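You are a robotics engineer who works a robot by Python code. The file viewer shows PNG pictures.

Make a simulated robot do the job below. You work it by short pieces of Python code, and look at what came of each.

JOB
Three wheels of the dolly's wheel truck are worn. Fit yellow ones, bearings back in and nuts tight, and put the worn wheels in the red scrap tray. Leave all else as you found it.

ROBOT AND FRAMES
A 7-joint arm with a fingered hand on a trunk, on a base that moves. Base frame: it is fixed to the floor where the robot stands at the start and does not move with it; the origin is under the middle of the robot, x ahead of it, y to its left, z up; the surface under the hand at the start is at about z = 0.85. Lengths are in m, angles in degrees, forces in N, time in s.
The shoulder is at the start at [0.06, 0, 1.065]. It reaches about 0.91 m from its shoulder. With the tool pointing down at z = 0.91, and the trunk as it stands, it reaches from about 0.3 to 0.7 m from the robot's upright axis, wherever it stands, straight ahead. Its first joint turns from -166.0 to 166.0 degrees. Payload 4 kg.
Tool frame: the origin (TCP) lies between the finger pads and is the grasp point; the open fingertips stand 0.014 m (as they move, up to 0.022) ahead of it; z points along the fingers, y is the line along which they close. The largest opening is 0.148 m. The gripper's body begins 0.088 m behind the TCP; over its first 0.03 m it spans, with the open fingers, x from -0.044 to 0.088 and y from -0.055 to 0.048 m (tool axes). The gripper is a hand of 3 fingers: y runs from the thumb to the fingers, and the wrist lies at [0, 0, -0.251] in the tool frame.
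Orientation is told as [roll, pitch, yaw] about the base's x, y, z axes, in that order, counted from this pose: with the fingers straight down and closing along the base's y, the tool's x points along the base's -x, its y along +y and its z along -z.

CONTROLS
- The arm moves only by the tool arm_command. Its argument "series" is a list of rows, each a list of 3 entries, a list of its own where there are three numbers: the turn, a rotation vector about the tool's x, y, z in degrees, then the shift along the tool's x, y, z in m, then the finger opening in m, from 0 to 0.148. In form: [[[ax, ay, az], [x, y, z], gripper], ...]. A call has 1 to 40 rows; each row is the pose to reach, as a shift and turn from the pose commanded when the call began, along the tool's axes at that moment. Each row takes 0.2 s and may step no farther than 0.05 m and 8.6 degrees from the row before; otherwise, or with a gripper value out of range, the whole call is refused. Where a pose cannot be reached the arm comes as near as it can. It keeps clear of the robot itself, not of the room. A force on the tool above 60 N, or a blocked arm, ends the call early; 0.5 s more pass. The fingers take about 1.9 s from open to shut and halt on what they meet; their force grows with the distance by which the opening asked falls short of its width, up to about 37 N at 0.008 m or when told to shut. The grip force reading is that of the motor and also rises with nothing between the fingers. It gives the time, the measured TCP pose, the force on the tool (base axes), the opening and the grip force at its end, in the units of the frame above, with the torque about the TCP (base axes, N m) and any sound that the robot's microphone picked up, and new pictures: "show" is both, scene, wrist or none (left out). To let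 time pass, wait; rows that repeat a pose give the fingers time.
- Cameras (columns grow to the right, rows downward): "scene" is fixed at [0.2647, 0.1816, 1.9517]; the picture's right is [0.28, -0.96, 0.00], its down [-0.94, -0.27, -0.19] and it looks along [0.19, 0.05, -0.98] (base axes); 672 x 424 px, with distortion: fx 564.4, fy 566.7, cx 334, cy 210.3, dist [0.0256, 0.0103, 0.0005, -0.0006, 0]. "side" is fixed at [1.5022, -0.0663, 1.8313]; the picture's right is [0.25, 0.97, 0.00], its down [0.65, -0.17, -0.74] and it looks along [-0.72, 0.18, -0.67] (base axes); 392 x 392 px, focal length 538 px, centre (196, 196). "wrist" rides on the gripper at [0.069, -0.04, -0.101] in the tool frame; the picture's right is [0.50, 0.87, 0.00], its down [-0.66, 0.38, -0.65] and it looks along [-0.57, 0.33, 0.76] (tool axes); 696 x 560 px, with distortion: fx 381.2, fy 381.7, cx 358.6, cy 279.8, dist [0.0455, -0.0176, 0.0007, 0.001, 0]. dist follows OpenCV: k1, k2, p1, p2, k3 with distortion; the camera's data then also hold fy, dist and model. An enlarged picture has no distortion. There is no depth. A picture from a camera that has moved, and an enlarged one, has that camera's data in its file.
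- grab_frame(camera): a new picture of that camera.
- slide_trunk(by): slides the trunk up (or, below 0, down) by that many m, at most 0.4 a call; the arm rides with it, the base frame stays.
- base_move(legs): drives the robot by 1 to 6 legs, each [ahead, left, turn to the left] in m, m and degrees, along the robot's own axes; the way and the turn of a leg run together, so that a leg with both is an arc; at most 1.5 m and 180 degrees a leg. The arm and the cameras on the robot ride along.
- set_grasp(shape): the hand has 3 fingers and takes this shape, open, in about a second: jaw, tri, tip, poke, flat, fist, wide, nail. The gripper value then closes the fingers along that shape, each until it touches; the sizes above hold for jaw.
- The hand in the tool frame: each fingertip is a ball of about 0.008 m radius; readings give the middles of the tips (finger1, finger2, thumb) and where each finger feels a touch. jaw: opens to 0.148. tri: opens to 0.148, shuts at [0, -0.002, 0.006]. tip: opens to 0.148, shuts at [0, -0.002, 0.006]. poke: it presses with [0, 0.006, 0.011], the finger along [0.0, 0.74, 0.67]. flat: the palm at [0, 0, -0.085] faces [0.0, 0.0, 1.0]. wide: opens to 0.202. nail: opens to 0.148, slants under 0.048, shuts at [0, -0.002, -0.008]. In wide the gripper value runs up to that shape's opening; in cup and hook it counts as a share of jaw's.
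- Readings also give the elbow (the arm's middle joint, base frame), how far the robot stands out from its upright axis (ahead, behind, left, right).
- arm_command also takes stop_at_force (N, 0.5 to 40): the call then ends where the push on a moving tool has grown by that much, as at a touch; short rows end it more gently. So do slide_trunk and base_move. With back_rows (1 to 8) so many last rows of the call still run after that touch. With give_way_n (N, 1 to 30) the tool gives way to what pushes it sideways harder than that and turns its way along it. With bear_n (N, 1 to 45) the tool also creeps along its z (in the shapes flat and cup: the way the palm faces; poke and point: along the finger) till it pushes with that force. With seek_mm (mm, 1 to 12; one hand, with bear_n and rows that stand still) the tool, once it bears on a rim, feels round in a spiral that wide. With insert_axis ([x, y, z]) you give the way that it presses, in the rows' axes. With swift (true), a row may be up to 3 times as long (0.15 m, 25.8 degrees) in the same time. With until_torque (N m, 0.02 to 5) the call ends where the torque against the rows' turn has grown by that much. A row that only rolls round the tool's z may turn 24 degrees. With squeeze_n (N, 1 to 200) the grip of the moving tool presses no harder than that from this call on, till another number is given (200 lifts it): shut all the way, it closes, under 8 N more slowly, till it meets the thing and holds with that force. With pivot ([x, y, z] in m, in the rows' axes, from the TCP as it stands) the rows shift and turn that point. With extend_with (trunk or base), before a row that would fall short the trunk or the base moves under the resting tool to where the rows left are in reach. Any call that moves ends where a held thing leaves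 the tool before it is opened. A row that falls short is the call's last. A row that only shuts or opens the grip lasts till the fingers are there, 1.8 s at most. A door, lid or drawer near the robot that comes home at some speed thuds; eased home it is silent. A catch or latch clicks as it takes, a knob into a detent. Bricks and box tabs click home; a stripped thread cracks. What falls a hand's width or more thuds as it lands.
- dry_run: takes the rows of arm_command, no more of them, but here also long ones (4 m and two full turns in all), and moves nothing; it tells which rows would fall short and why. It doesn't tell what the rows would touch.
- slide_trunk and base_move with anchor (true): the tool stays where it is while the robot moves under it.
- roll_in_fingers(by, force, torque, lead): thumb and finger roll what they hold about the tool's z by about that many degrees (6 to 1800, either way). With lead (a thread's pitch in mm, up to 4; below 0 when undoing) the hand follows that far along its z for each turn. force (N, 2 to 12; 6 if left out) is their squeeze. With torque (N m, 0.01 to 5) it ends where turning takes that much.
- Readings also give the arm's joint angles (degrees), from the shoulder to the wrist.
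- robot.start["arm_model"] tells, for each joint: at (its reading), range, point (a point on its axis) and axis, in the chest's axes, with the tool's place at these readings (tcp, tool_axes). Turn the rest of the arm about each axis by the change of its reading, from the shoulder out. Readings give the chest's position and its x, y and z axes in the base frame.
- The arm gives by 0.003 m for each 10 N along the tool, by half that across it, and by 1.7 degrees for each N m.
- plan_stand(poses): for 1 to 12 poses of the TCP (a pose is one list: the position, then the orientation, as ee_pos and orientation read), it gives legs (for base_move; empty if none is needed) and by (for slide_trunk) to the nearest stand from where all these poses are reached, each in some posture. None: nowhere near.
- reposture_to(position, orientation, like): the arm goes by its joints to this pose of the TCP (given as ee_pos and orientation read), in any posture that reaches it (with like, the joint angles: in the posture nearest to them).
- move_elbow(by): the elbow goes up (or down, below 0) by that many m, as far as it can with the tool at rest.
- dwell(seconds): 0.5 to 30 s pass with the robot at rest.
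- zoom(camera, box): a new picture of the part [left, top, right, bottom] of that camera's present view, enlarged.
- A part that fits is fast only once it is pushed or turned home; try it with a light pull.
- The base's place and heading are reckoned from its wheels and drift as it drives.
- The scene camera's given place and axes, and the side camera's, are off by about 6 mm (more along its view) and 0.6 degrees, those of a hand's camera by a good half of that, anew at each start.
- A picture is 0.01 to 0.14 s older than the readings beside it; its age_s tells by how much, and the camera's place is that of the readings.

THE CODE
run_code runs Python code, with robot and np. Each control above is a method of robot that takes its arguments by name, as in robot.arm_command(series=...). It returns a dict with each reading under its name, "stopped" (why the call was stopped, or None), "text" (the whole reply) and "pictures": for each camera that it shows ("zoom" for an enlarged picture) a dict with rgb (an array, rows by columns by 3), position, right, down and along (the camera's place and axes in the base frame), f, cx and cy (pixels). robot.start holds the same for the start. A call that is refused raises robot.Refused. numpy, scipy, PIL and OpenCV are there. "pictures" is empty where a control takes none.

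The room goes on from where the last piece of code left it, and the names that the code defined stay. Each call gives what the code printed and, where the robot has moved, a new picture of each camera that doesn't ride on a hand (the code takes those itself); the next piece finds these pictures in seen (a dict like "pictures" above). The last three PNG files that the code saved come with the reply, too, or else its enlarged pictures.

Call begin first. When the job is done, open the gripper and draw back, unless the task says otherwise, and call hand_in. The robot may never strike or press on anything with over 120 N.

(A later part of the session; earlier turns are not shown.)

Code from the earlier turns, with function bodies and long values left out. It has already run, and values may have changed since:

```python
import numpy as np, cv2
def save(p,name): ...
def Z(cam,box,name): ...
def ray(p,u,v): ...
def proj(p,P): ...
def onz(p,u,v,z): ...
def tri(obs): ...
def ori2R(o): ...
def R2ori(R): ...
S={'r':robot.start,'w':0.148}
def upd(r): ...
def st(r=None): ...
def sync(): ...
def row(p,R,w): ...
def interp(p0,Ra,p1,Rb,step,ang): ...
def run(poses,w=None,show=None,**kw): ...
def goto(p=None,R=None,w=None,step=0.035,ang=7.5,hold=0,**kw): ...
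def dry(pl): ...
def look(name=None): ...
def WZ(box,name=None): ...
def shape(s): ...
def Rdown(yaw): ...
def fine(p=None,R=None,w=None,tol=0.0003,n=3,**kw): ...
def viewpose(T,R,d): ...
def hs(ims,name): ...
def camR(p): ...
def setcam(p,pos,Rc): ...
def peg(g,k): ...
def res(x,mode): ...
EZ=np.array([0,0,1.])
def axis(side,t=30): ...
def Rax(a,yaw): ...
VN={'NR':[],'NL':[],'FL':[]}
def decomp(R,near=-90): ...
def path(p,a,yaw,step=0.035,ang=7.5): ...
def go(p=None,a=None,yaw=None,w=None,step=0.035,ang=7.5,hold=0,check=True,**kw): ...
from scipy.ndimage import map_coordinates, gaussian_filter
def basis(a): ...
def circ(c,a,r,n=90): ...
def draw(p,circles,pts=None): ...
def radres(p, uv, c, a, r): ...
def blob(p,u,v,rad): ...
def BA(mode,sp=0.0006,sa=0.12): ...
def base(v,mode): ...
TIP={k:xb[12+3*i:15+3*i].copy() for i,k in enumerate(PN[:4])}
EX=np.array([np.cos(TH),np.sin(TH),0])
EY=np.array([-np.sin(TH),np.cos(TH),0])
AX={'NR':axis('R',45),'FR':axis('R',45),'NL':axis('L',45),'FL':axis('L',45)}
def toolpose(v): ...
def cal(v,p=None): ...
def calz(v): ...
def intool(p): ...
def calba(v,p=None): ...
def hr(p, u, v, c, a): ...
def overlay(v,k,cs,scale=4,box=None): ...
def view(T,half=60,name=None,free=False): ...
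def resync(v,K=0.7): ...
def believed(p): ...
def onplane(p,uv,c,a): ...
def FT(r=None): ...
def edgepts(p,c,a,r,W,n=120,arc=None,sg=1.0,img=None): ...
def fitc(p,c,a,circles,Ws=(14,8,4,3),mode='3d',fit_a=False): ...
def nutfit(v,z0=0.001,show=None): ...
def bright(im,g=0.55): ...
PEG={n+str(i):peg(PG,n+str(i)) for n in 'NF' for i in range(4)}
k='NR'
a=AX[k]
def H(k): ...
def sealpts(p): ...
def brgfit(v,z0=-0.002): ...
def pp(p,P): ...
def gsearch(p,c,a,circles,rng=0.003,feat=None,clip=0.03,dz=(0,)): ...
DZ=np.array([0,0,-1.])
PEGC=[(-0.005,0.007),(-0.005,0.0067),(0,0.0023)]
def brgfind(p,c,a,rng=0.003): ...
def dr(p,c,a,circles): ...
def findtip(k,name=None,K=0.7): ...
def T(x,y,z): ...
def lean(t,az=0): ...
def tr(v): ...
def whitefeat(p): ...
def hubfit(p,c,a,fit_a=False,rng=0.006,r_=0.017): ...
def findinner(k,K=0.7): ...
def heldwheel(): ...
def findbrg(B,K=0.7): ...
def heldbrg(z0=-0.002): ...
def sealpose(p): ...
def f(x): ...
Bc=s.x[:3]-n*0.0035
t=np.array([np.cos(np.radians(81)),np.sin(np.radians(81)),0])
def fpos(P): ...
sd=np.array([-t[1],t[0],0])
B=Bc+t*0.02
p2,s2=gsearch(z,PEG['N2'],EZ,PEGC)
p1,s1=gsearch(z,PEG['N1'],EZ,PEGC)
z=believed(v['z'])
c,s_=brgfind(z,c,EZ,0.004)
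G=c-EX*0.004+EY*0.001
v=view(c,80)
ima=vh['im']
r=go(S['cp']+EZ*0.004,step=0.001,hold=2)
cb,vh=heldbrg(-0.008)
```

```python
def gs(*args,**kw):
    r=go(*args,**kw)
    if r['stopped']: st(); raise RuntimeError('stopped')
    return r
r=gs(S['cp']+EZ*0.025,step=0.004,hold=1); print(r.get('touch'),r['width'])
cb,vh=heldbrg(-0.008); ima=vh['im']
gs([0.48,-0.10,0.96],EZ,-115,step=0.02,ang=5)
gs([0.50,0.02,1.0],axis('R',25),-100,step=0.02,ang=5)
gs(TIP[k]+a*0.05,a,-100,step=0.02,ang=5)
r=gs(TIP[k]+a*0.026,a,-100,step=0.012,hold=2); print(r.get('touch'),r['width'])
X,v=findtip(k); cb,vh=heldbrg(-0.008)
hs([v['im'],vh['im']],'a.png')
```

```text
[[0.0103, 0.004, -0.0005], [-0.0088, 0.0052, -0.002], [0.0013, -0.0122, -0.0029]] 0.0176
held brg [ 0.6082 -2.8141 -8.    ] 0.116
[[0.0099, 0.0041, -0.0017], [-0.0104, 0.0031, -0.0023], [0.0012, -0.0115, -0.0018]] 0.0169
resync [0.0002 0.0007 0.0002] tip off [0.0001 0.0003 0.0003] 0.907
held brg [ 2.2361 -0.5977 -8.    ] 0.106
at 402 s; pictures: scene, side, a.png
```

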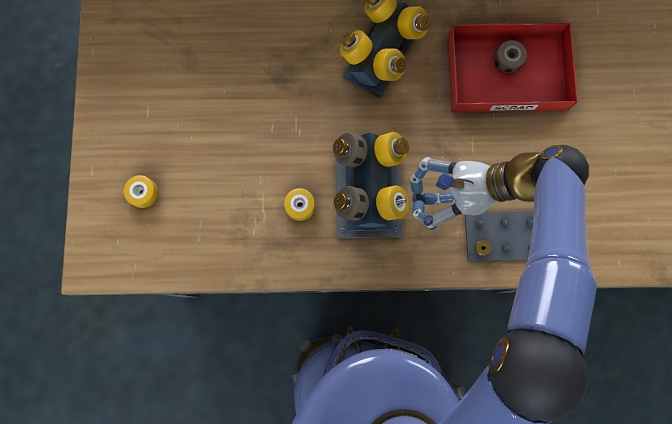

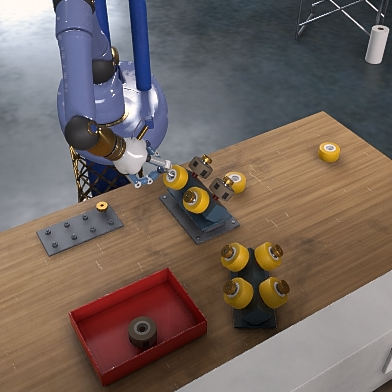

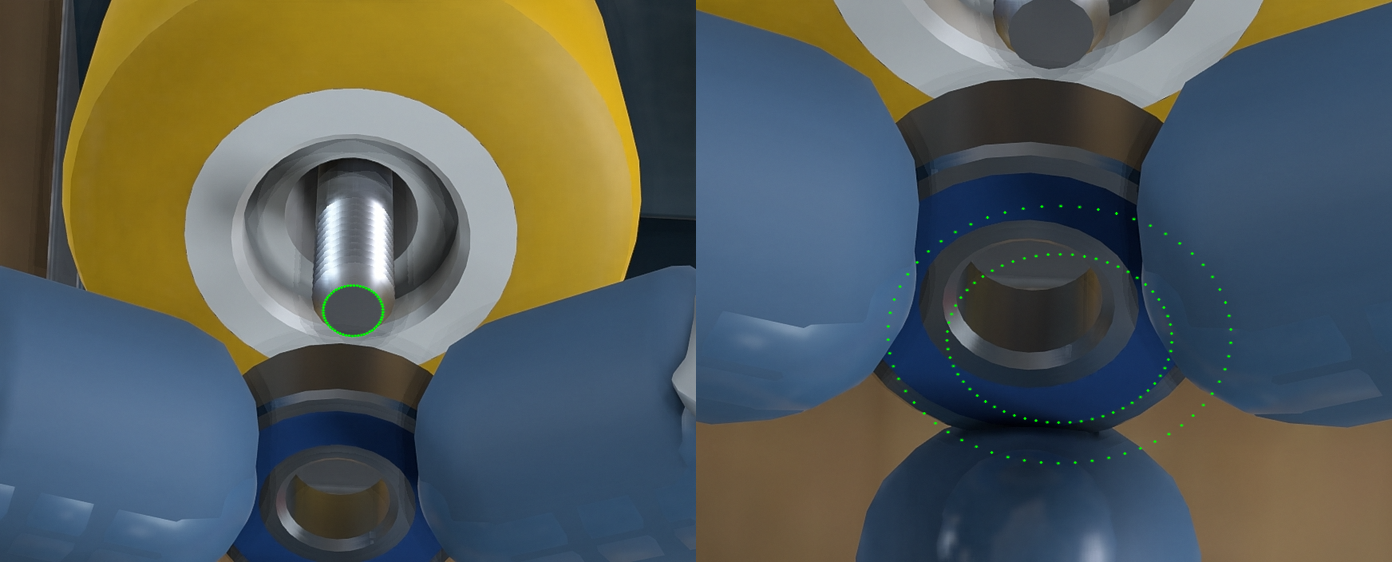

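```python
def heldbrg(z0=-0.0025,v=None):
    vh=v or view(S['cp'],50); p=intool(vh['z']); cb,s_=brgfind(p,[0,0,z0],DZ,0.005)
    q=dict(p); q['rgb']=np.repeat((gaussian_filter(sealpts(p).astype(float),0.7)*100+100)[...,None],3,2)
    c3,a3,e3,pts=fitc(q,cb,DZ,[(0,0.0061),(0,0.0093,(0,30)),(0,0.0093,(120,160))],Ws=(8,5,4,3),fit_a=True)
    print('held brg',cb*1000,s_,'3d',c3*1000,a3,e3); vh['im']=dr(p,cb,DZ,[(0,0.0061),(0,0.0093),(-0.0065,0.011)]); return cb,vh
cb,vh=heldbrg(-0.003,vh); save({'rgb':vh['im']},'a.png'); print(S['r']['fingertips'])
robot.dwell(seconds=0.5);
```

```text
held brg [-0.1759 -1.4118 -3.    ] 0.347 3d [ 1.1093 -1.9274 -4.7589] [-0.0094 -0.0123 -0.9999] 0.0010453569257501058
[[0.0138, 0.007, -0.0086], [-0.0134, 0.0067, -0.0089], [0.0001, -0.0172, -0.0087]]
at 402 s; pictures: scene, side, a.png
```

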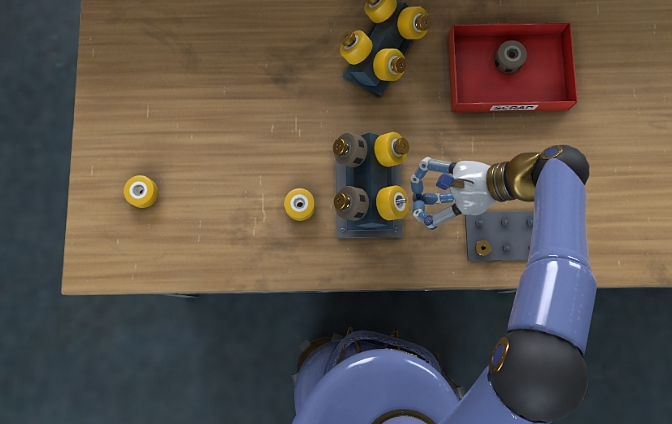

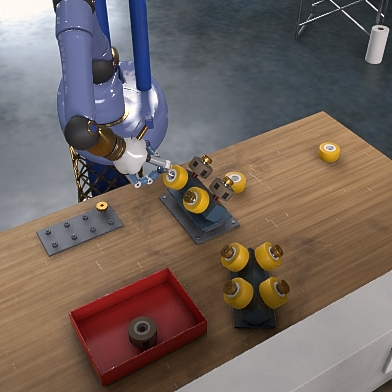

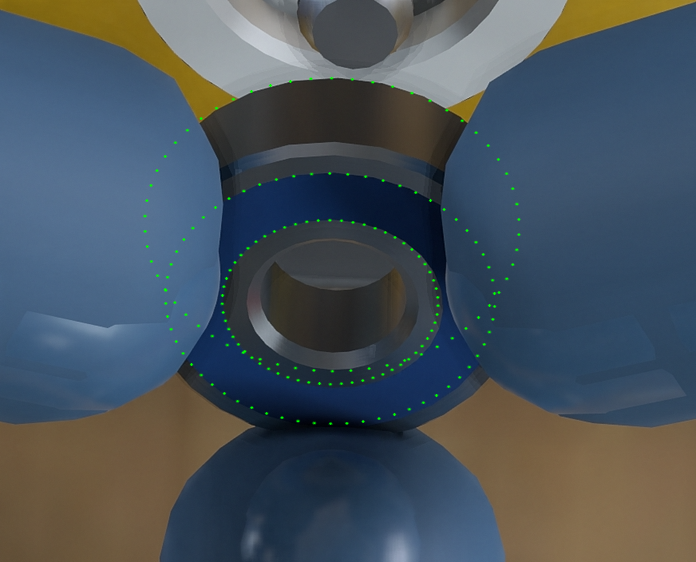

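```python
tgt=X-S['cR']@np.array([0.0001,-0.0015,0])
gs(tgt+a*0.009,a,-100,step=0.008,hold=1)
r=go(tgt-a*0.006,step=0.001,stop_at_force=2.5); print(H(k),FT(),r.get('touch'),r['width'])
v=view(S['cp'],60); hs([v['rgb'],v['z']['rgb']],'a.png')
```

```text
-0.0036 (array([-0.4,  1.8, -1.1]), array([ 0.01, -0.02,  0.  ])) [[0.0104, 0.0037, -0.0013], [-0.0095, 0.004, -0.0009], [0.0014, -0.0112, -0.0017]] 0.0168
at 407 s; pictures: scene, side, a.png
```

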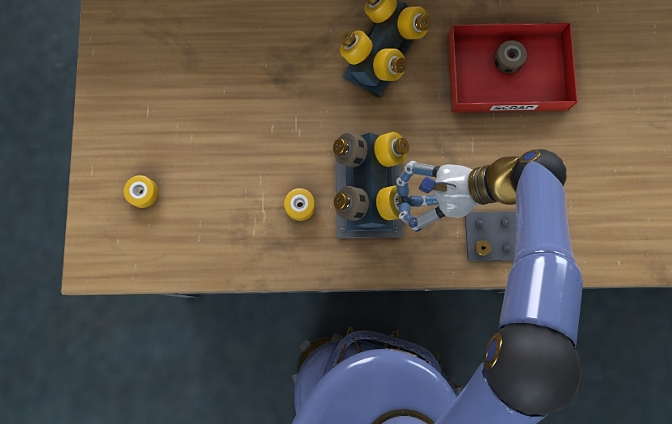

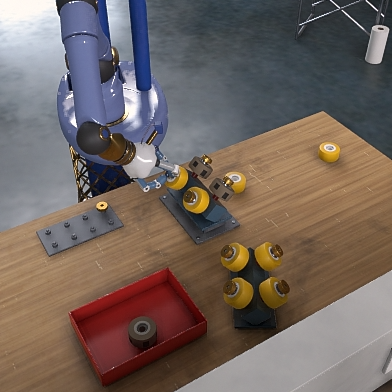

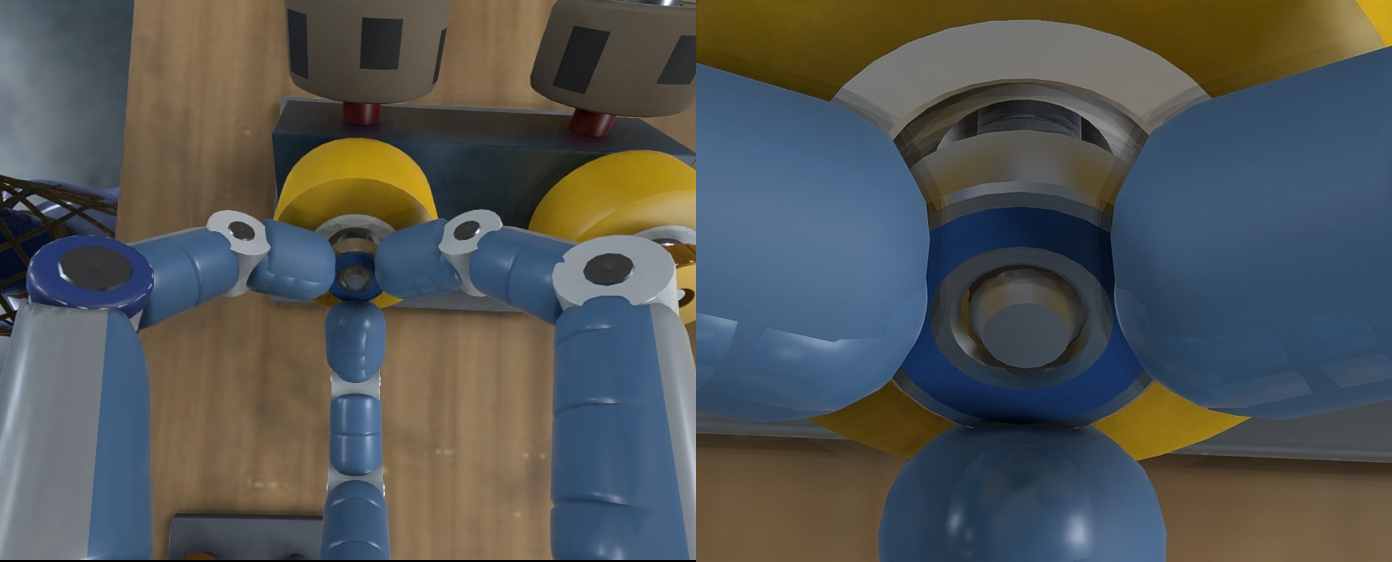

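```python
go(S['cp']+S['cR']@np.array([0,0.0008,0]),hold=2); print(H(k),FT())
r=go(S['cp']-a*0.013,step=0.001,stop_at_force=3.5); print(H(k),FT(),r.get('touch'),r['width'])
v=view(S['cp'],60); hs([v['rgb'],v['z']['rgb']],'a.png')
```

```text
-0.0052 (array([-0.7, -0.1,  0.6]), array([ 0.02,  0.01, -0.01]))
STOPPED: stopped in row 14: the force on the tool changed by as much as was asked; the commanded pose now lies on the row's line, as far along as the tool got
-0.0158 (array([ 1.2, -0.2, -1.1]), array([0.01, 0.02, 0.  ])) [[0.011, 0.0042, -0.0014], [-0.0096, 0.0028, -0.0024], [0.0008, -0.013, -0.0019]] 0.0173
at 412 s; pictures: scene, side, a.png
```

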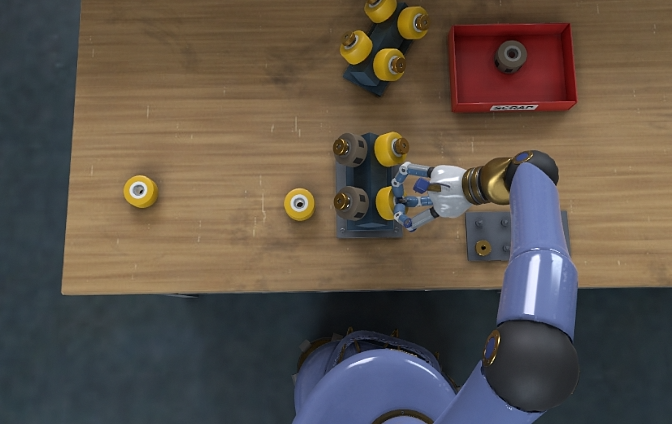

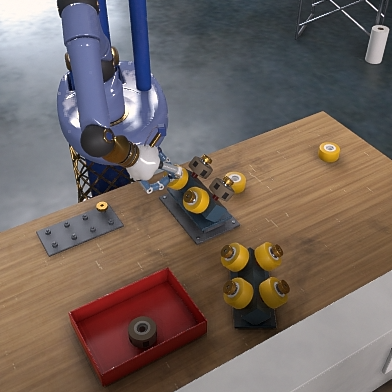

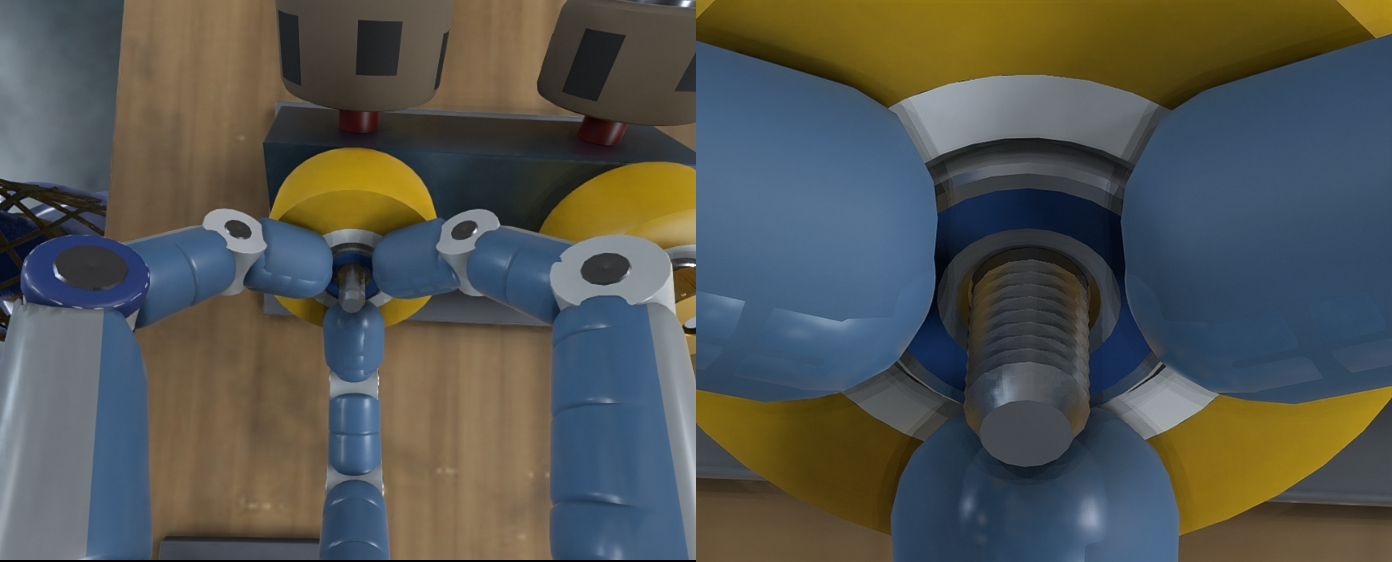

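```python
go(S['cp']+a*0.0005,w=0.03,hold=3,check=False)
go(TIP[k]+a*0.02,a,-100,step=0.01,hold=2)
X,v=findtip(k); ima=v['im']
def brgheight(k,v,X):
    a=AX[k]; z=believed(v['z']); c,s_=brgfind(z,X-a*0.0122,a,0.004); d=c-(X-a*0.0122)
    tc=z['position']-c; lat=tc-a*(tc@a); dh=-(d@lat/np.linalg.norm(lat))*(tc@a)/np.linalg.norm(lat)
    print('bearing top at',round((-0.0122+dh)*1000,2),'mm (if coaxial)',s_)
brgheight(k,v,X)
go(X+a*0.004,w=0.010,hold=3,step=0.008)
go(X-a*0.008,step=0.004,hold=1)
r=go(hold=10,bear_n=8); print(H(k),FT(),r.get('touch'),r['width'],[l for l in r['text'].split('\n') if 'sound' in l])
go(S['cp']+a*0.008,step=0.004,check=False); go(w=0.04,hold=1)
go(TIP[k]+a*0.02,a,-100,step=0.01,hold=2)
X,v=findtip(k); brgheight(k,v,X); hs([ima,v['im']],'a.png')
```

```text
resync [ 0.0004 -0.0001 -0.0016] tip off [-0.0005 -0.0002 -0.    ] 0.853
bearing top at -12.44 mm (if coaxial) 0.606
-0.0134 (array([ 0. , -0.3, -6. ]), array([ 0.04, -0.01, -0.01])) [[0.0072, 0.0039, -0.0007], [-0.0078, 0.0037, -0.001], [-0.0001, -0.0082, -0.001]] 0.0102 []
resync [-0.0008  0.0033 -0.002 ] tip off [ 0.0002 -0.0007 -0.0007] 0.802
bearing top at -12.8 mm (if coaxial) 0.497
at 422 s; pictures: scene, side, a.png
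```

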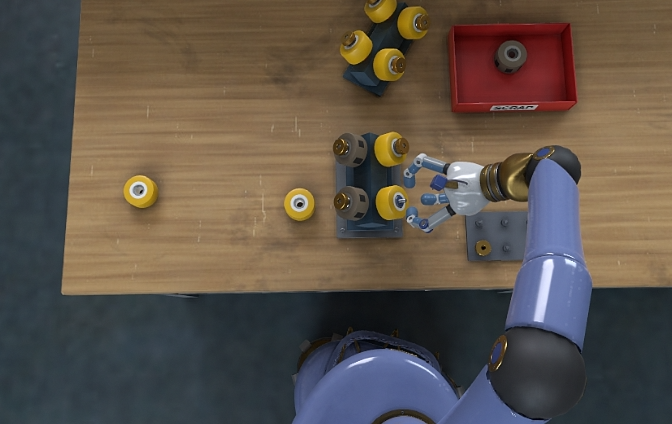

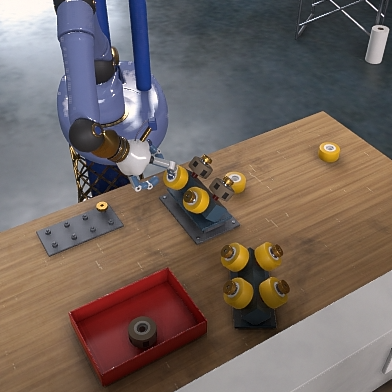

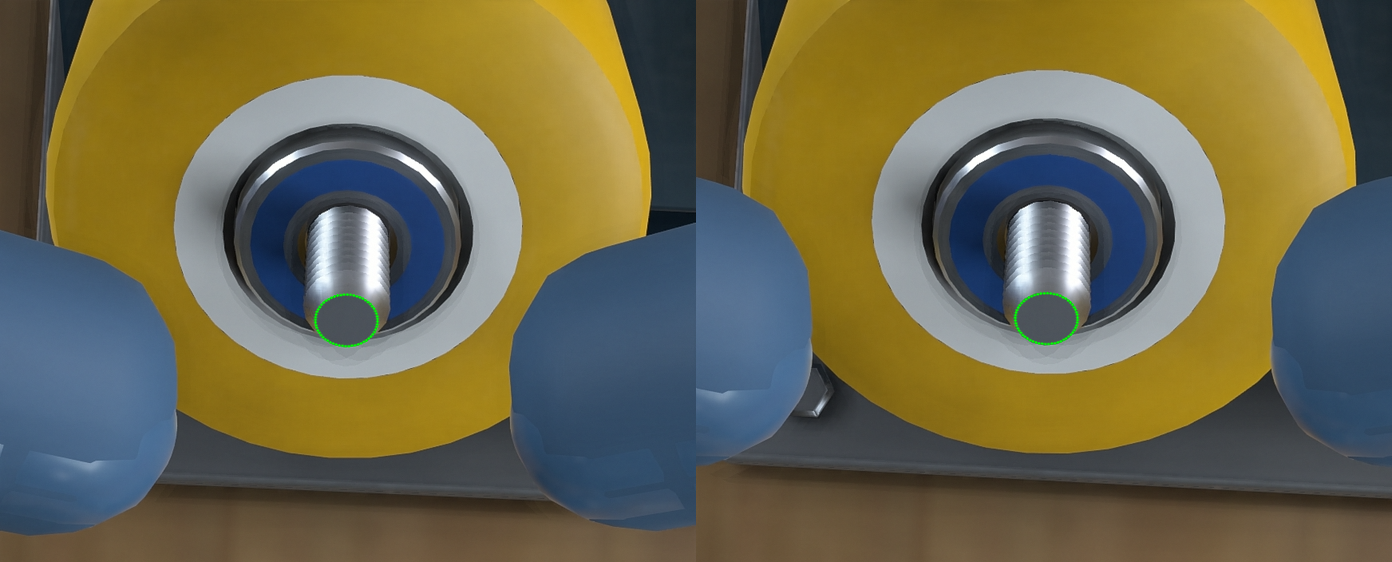

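```python
NC=[(0,0.0044),(-0.0004,0.0143,(100,180)),(0,0.0139,(0,80))]
def findnut(P,a,K=0.7,rng=0.004):
    v=view(P,62); e=resync(v,K); z=believed(v['z']); c,s_=gsearch(z,P,a,NC,rng,clip=0.1)
    print('resync',e[0],'nut off',c-P,s_); v['im']=dr(z,c,a,NC); return c,v
def heldnut(z0=0.0005):
    vh=view(S['cp'],62); p=intool(vh['z']); c,s_=gsearch(p,[0,0,z0],DZ,NC,0.004,clip=0.1); print('held nut',c*1000,s_); vh['im']=dr(p,c,DZ,NC); return c,vh
go(TIP[k]+a*0.06,a,-100)
shape('tip')
go([0.49,0.03,1.0],axis('R',25),-100,w=0.045)
N=np.array([*PEG['N0'][:2],0.8786])
go(N+EZ*0.06,EZ,-100)
go(N+EZ*0.018,EZ,-100,hold=2)
c,v=findnut(N,EZ); ima=v['im']
go(c+EZ*0.0005,EZ,-100,step=0.006,hold=2); st()
r=go(w=0.0,hold=3,squeeze_n=8); print(FT(),r.get('touch'),r['width'],r['grasp_force'])
r=gs(S['cp']+EZ*0.02,step=0.002,hold=1); print(FT(),r.get('touch'),r['width'],r['grasp_force'])
cn,vh=heldnut(); hs([ima,vh['im']],'a.png')
```

```text
resync [-0.0015  0.0013 -0.0019] nut off [-0.0007 -0.0022  0.    ] 0.8
t 429.0 pos [0.461, -0.0552, 0.8805] ori [-0.1, 0.1, -100.0] F [0.2, -0.5, -0.2] M [-0.03, 0.0, 0.0] w 0.0447 g 0.1 stop None
(array([-0. , -0.2, -0.2]), array([0.  , 0.01, 0.02])) [[0.0131, 0.0086, 0.0057], [-0.0118, 0.0068, 0.0056], [0.0004, -0.0139, 0.006]] 0.0241 8.6
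(array([ 0.6,  0.7, -0. ]), array([0.01, 0.01, 0.02])) [[0.0129, 0.0076, 0.0057], [-0.0116, 0.0085, 0.0064], [-0.0003, -0.0144, 0.0063]] 0.0239 6.7
held nut [ 1.2829 -0.2872  0.5   ] 0.778
at 433 s; pictures: scene, side, a.png
```

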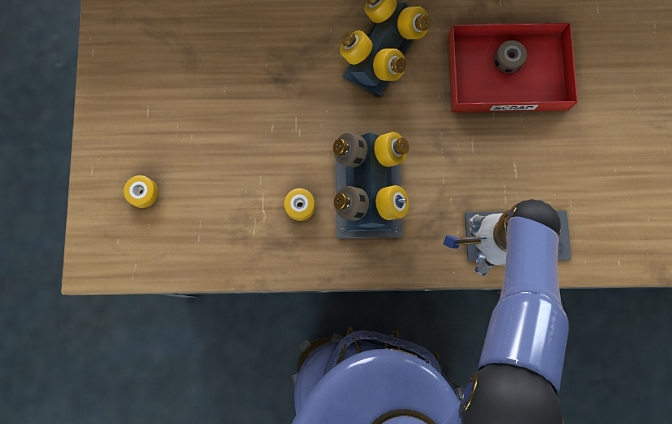

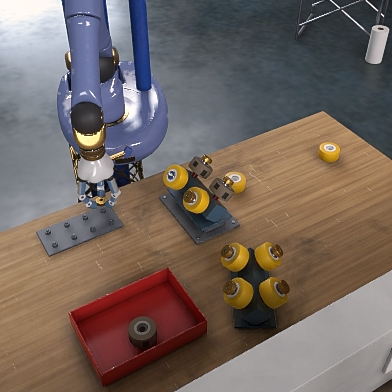

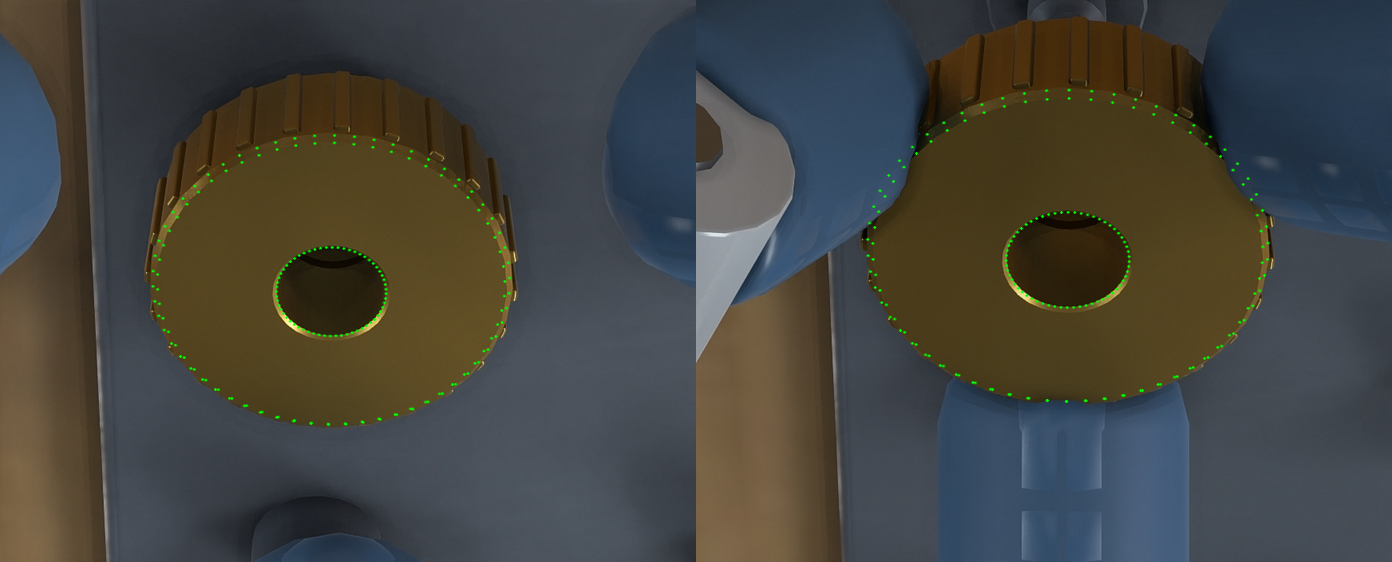

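```python
gs([0.48,-0.03,0.96],EZ,-80)
gs([0.50,0.03,1.0],axis('R',25),-50)
gs(TIP[k]+a*0.06,a,-10)
gs(TIP[k]+a*0.045,a,-10,hold=2)
X,v=findtip(k); cn,vh=heldnut(0.0017); print(S['r'].get('touch'))
tgt=X-S['cR']@np.array([cn[0],cn[1],0])
hs([v['im'],vh['im']],'a.png')
gs(tgt+a*0.02,a,-10,step=0.012,hold=1)
r=go(tgt+a*0.003,step=0.001,stop_at_force=3); print(H(k),FT(),r.get('touch'),r['width'])
v=view(S['cp'],62); hs([v['rgb'],v['z']['rgb']],'b.png')
```

```text
resync [0.0007 0.0006 0.0014] tip off [-0.0005 -0.0001  0.    ] 0.813
held nut [0.307  0.3031 1.7   ] 0.828
[[0.0134, 0.0081, 0.006], [-0.0121, 0.0077, 0.0058], [0.0006, -0.0137, 0.0062]]
STOPPED: stopped in row 14: the force on the tool changed by as much as was asked; the commanded pose now lies on the row's line, as far along as the tool got
0.0074 (array([ 0.1,  1.2, -1.1]), array([ 0.01, -0.02,  0.03])) [[0.013, 0.0081, 0.0062], [-0.0119, 0.0081, 0.0057], [-0.0003, -0.0136, 0.0057]] 0.0245
at 443 s; pictures: scene, side, a.png, b.png
```

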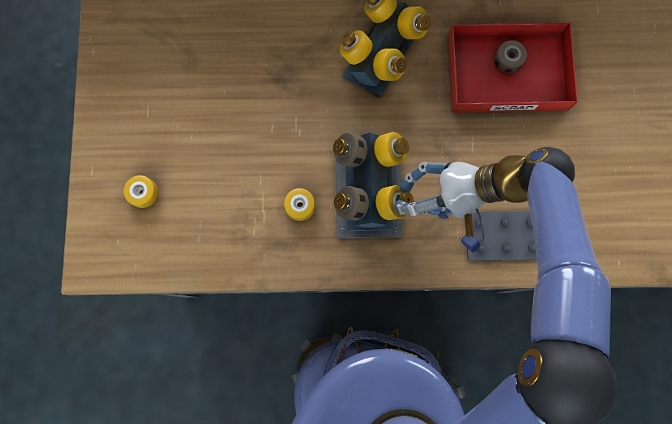

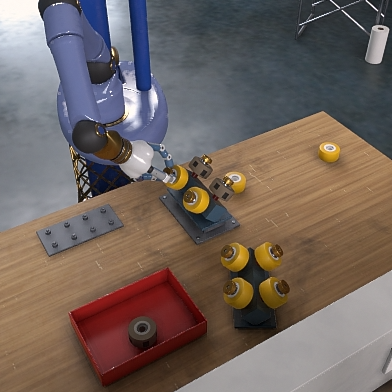

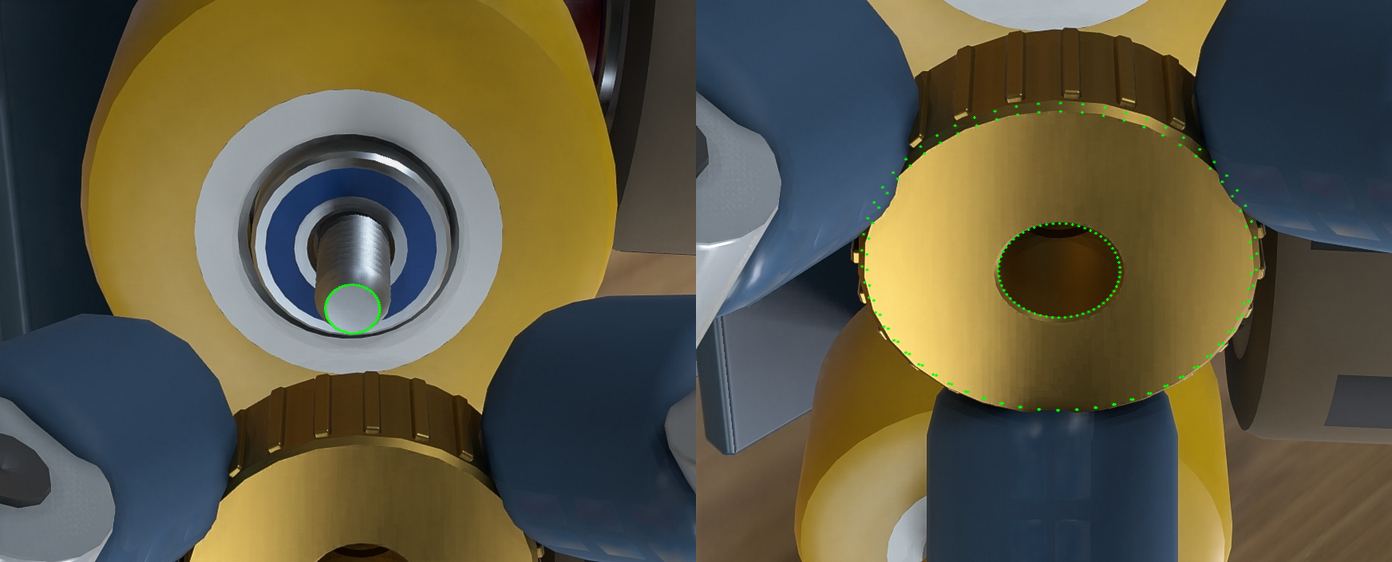

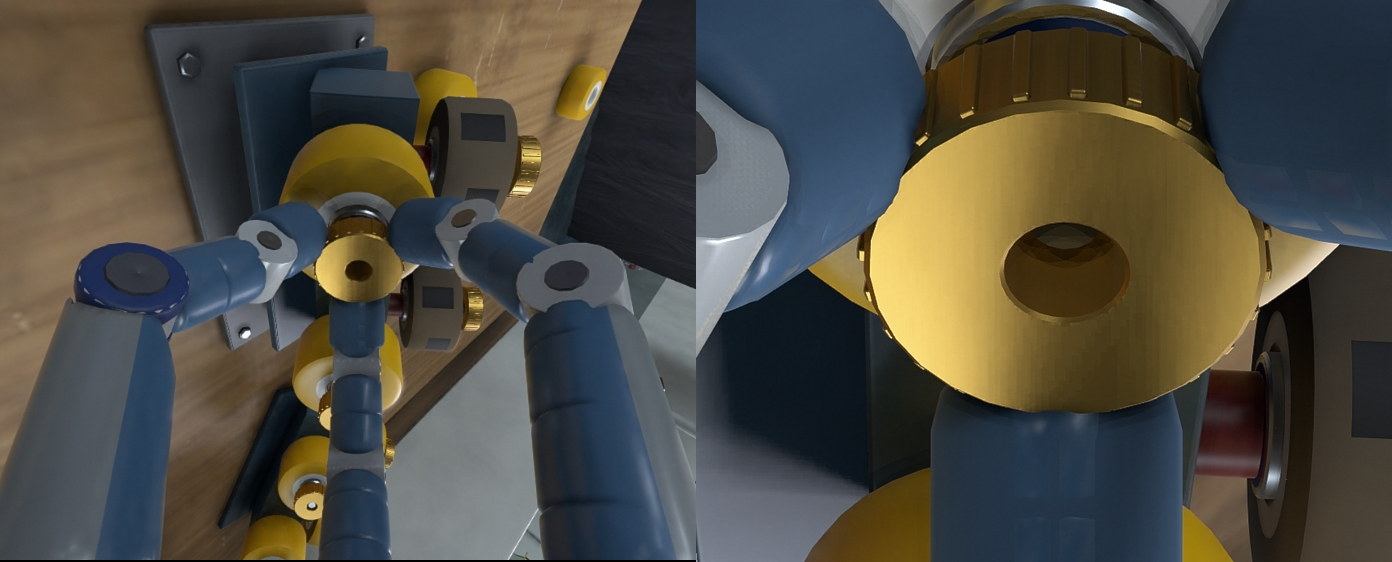

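```python
go(S['cp']+S['cR']@np.array([0,0.0004,0]),hold=1,check=False)
r=go(yaw=-190,bear_n=3,until_torque=0.15); print(H(k),FT(),r.get('touch'),r['width'],decomp(S['R'],-190)[1]); print(r['text'])
v=view(S['cp'],62); hs([v['rgb'],v['z']['rgb']],'a.png')
```

```text
0.0064 (array([-2. , -3.2, -2. ]), array([-0.01, -0.01, -0.04])) [[0.0119, 0.0069, 0.0053], [-0.0118, 0.0076, 0.0054], [-0.0002, -0.0144, 0.0067]] 0.0246 -189.93768754005748
time_s: 449.1
ee_pos: [0.4893, 0.1127, 0.9769]
orientation: [-41.7, -18.6, 177.2]
contact_force: [-0.7, 1.1, 4.1]
moment: [0.0, -0.02, 0.04]
width: 0.0246
grasp_force: 7.5
shape: tip
fingertips: [[0.0176, 0.0096, 0.0052], [-0.0172, 0.0086, 0.0066], [0.0003, -0.0203, 0.006]]
touch: [[0.0119, 0.0069, 0.0053], [-0.0118, 0.0076, 0.0054], [-0.0002, -0.0144, 0.0067]]
joint angles: [0.7, 32.3, -8.1, 96.9, 45.0, 79.3, 71.3]
elbow: [0.2744, -0.0066, 1.3302]
joints allow a turn about the tool's z of: [110.0, -330.0]
trunk travel left (down, up): [-0.499, 0.091]
robot x, y, heading: [0.0026, -0.0005, 0.0]
stands out: [0.615, 0.285, 0.338, 0.261]
chest position: [0.0007, -0.0002, 1.0639]
chest axes: [[1.0, 0.0, 0.0001], [0.0, 1.0, 0.0], [-0.0001, 0.0, 1.0]]
at 449 s; pictures: scene, side, a.png
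```

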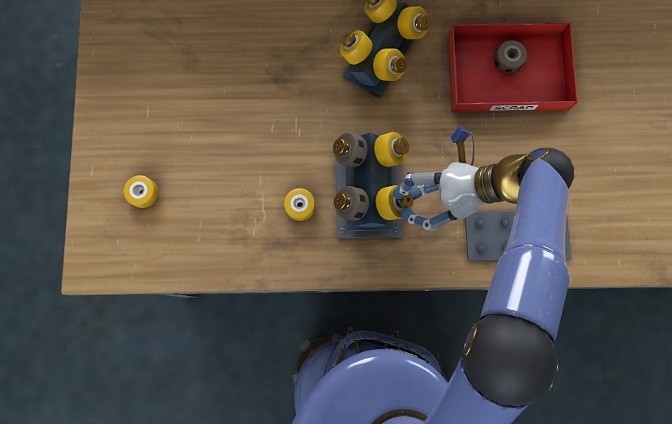

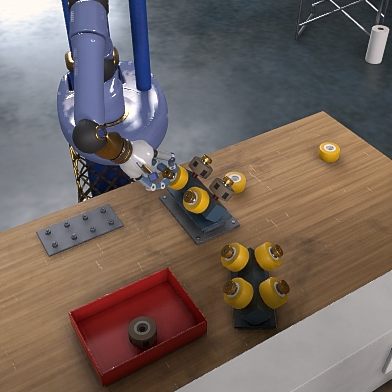

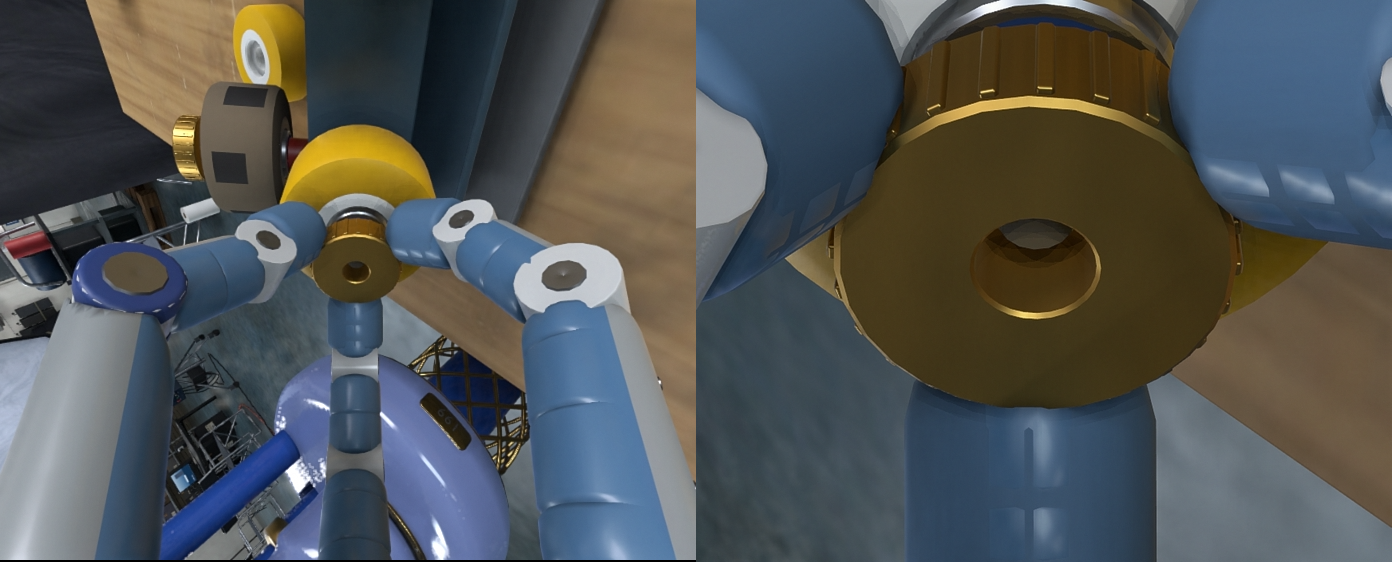

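```python
go(S['cp']+S['cR']@np.array([-0.0007,-0.0011,-0.0003]),hold=3,check=False); print(H(k),FT())
go(w=0.038,hold=1,check=False)
go(S['cp']-a*0.0005,yaw=-10,ang=20,hold=1,check=False); print(H(k),S['r']['joint angles'])
def roll(**kw):
    r=upd(robot.roll_in_fingers(**kw)); sync(); S['w']=r['width']
    j7=r['joint angles'][6]
    print([l for l in r['text'].split('\n') if any(w in l for w in ['rolled','strokes','stopped','sound','torque'])],r['joint angles'],r['elbow'],r['width'],'H',H(k),FT())
    return r
r=roll(by=720,force=6,lead=1.25,torque=0.15); print(decomp(S['R'],-150)[1])
v=view(S['cp'],62); hs([v['rgb'],v['z']['rgb']],'a.png')
```

```text
0.006 (array([ 0.3,  0.9, -0.7]), array([-0.04, -0.  , -0.01]))
0.006 [24.6, 34.1, 24.3, 97.2, 30.5, 70.6, -97.6]
['fingers rolled: 720.0', 'strokes: 5'] [3.6, 32.4, -3.4, 96.9, 43.1, 77.8, 72.9] [0.2693, -0.0133, 1.3264] 0.0353 H 0.0006 (array([0. , 0.3, 0. ]), array([-0.01,  0.  , -0.04]))
-189.8356222345385
at 495 s; pictures: scene, side, a.png
```

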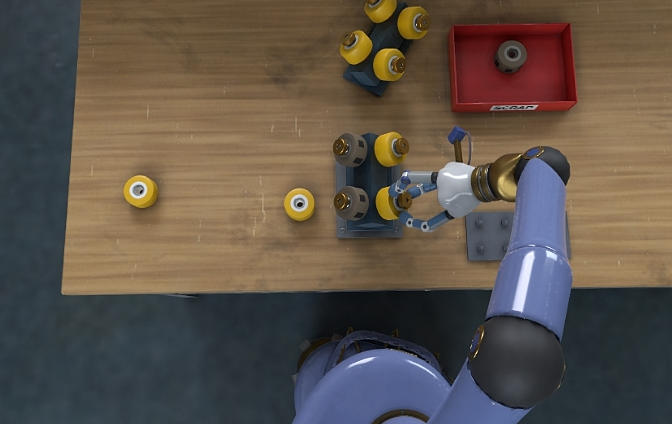

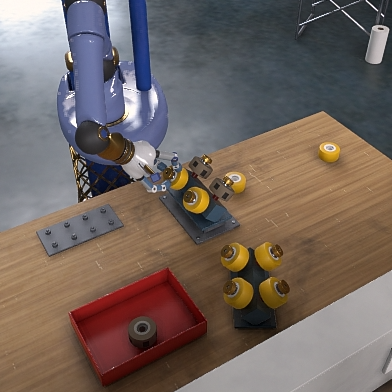

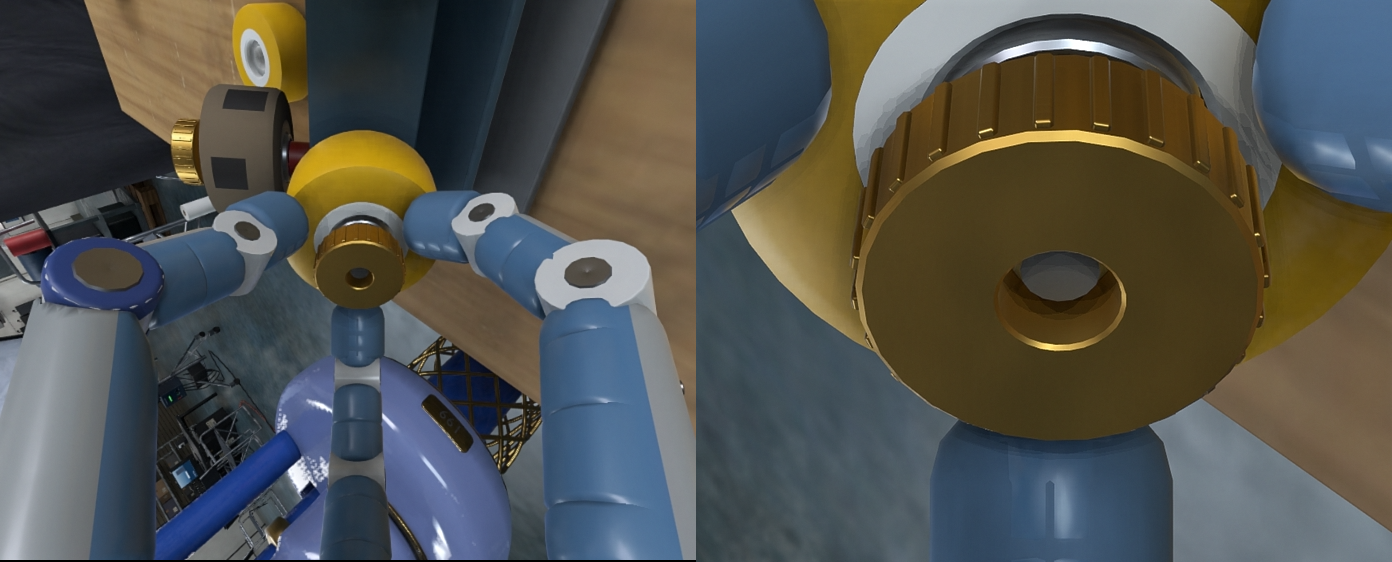

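```python
def nutstate(k,h,K=0.6):
    a=AX[k]; c,v=findnut(TIP[k]+a*h,a,K); z=believed(v['z'])
    ct,s_=gsearch(z,c-a*h,a,[(0,0.0028,(60,180))],0.003,clip=0.1); d=ct-(c-a*h)
    tc=z['position']-c; lat=tc-a*(tc@a); hh=h+(d@lat/np.linalg.norm(lat))*(tc@a)/np.linalg.norm(lat)
    print('nut top above tip %.2f mm'%(hh*1000),s_); v['im']=draw(z,[(c,a,0.0044),(ct,a,0.0028)]); return c-a*h,hh,v
for kk,key in [('NR','NR'),('NL','NL'),('FL','FL')]:
    for vv in VN[key]:
        z=calba(vv,vv['z']); aa=AX[kk]; c,_=gsearch(z,TIP[kk]+aa*0.0012,aa,NC,0.002,clip=0.1); ct,s_=gsearch(z,c-aa*0.0012,aa,[(0,0.0028,(60,180))],0.002,clip=0.1); d=ct-(c-aa*0.0012)
        tc=z['position']-c; lat=tc-aa*(tc@aa); print(kk,'original %.2f'%(1.2+1000*(d@lat/np.linalg.norm(lat))*(tc@aa)/np.linalg.norm(lat)),end='; ')
S['yaw']=-190
go(S['cp']+a*0.003,w=0.04,hold=1,check=False)
go(TIP[k]+a*0.003,a,-10,ang=20,hold=2,check=False)
X,hh,v=nutstate(k,0.003); ima=v['im']
go(X+a*(hh+0.0005),a,-10,hold=1)
r=go(w=0.0,hold=2,squeeze_n=10); print(FT(),r.get('touch'))
r=go(S['cp']-a*0.0006,yaw=-190,until_torque=0.12); print(H(k),FT(),decomp(S['R'],-100)[1])
v=view(S['cp'],62); hs([ima,v['z']['rgb']],'a.png')
```

```text
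NR original 1.20; NR original 1.20; NR original 1.25; NL original 1.33; NL original 1.20; NL original 1.27; FL original 1.24; FL original 1.34; FL original 1.23; resync [ 0.002  -0.0009 -0.0003] nut off [-0.0007 -0.0004 -0.0002] 0.828
nut top above tip 3.21 mm 0.987
(array([-0.5, -0.1, -0.3]), array([-0.03, -0.01,  0.  ])) [[0.013, 0.0062, 0.0053], [-0.0122, 0.0066, 0.0058], [0.0004, -0.0139, 0.0062]]
0.0031 (array([ 0.3,  0. , -0.3]), array([ 0.04, -0.  , -0.01])) -190.0152746865411
at 505 s; pictures: scene, side, a.png
```

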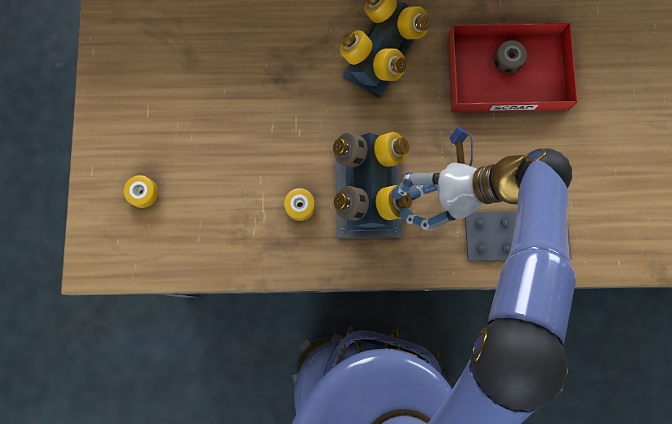

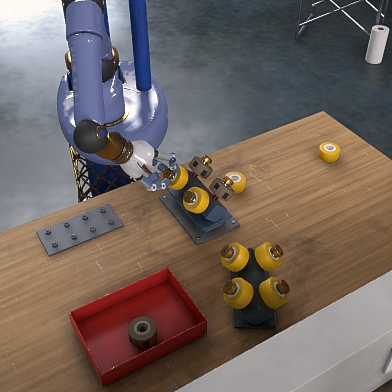

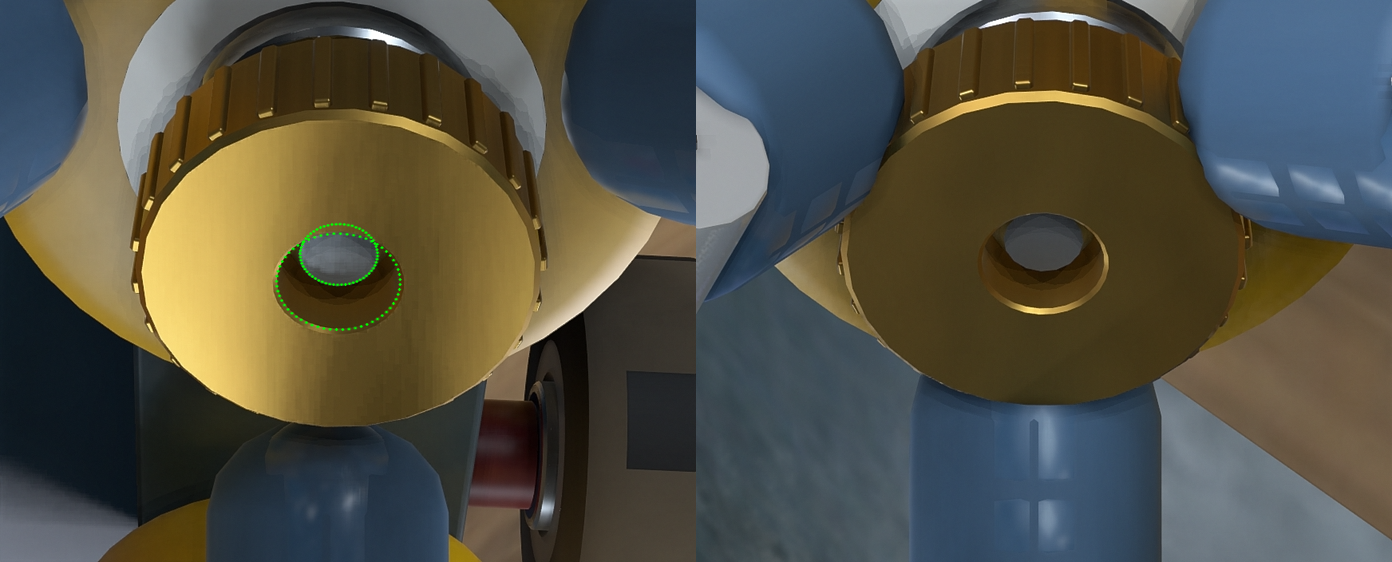

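```python
def stroke(k,hh,y0,y1,sq=10,tq=0.12,ang=7.5):
    a=AX[k]
    go(w=0.04,hold=1,check=False)
    go(S['cp'],a,y0,ang=20,hold=2,check=False)
    X,hh,v=nutstate(k,hh)
    go(X+a*(hh+0.0003),a,y0,hold=1)
    r=go(w=0.0,hold=2,squeeze_n=sq)
    r=go(S['cp']-a*0.00125*(y0-y1)/360,yaw=y1,until_torque=tq,ang=ang)
    y=decomp(S['R'],(y0+y1)/2)[1]; S['yaw']=y
    print('stroke',round(y0-y,1),H(k),FT(),r['width'],[l for l in r['text'].split('\n') if 'sound' in l]); return r,hh-0.00125*(y0-y)/360,v
hh=0.0026
for i in range(3):
    r,hh,v=stroke(k,hh,-10,-190,ang=7.5 if hh>0.0021 else 4)
    if r['stopped']: break
v2=view(S['cp'],62); hs([v['im'],v2['z']['rgb']],'a.png'); print(hh)
```

```text
resync [0.0008 0.0005 0.001 ] nut off [-0.0001 -0.0006 -0.0005] 0.83
nut top above tip 2.52 mm 0.997
stroke 180.3 0.0032 (array([ 0.6, -0.3,  0.7]), array([0.01, 0.  , 0.01])) 0.0222 []
resync [-0.0005 -0.0004  0.0012] nut off [ 0.0003 -0.0002 -0.0003] 0.85
nut top above tip 1.95 mm 0.999
stroke 180.0 0.0011 (array([-0.9,  1.2,  0.3]), array([-0.01,  0.  , -0.14])) 0.0238 []
resync [ 0.0002  0.0003 -0.0001] nut off [ 0.0003 -0.     -0.0001] 0.842
nut top above tip 1.34 mm 0.994
STOPPED: stopped in row 4: the torque grew by the amount asked; the commanded pose is now the measured one
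stroke 11.7 0.0015 (array([-1.7, -0.2, -0.3]), array([ 0.01,  0.02, -0.14])) 0.0237 []
0.0013030218943869366
at 538 s; pictures: scene, side, a.png
```

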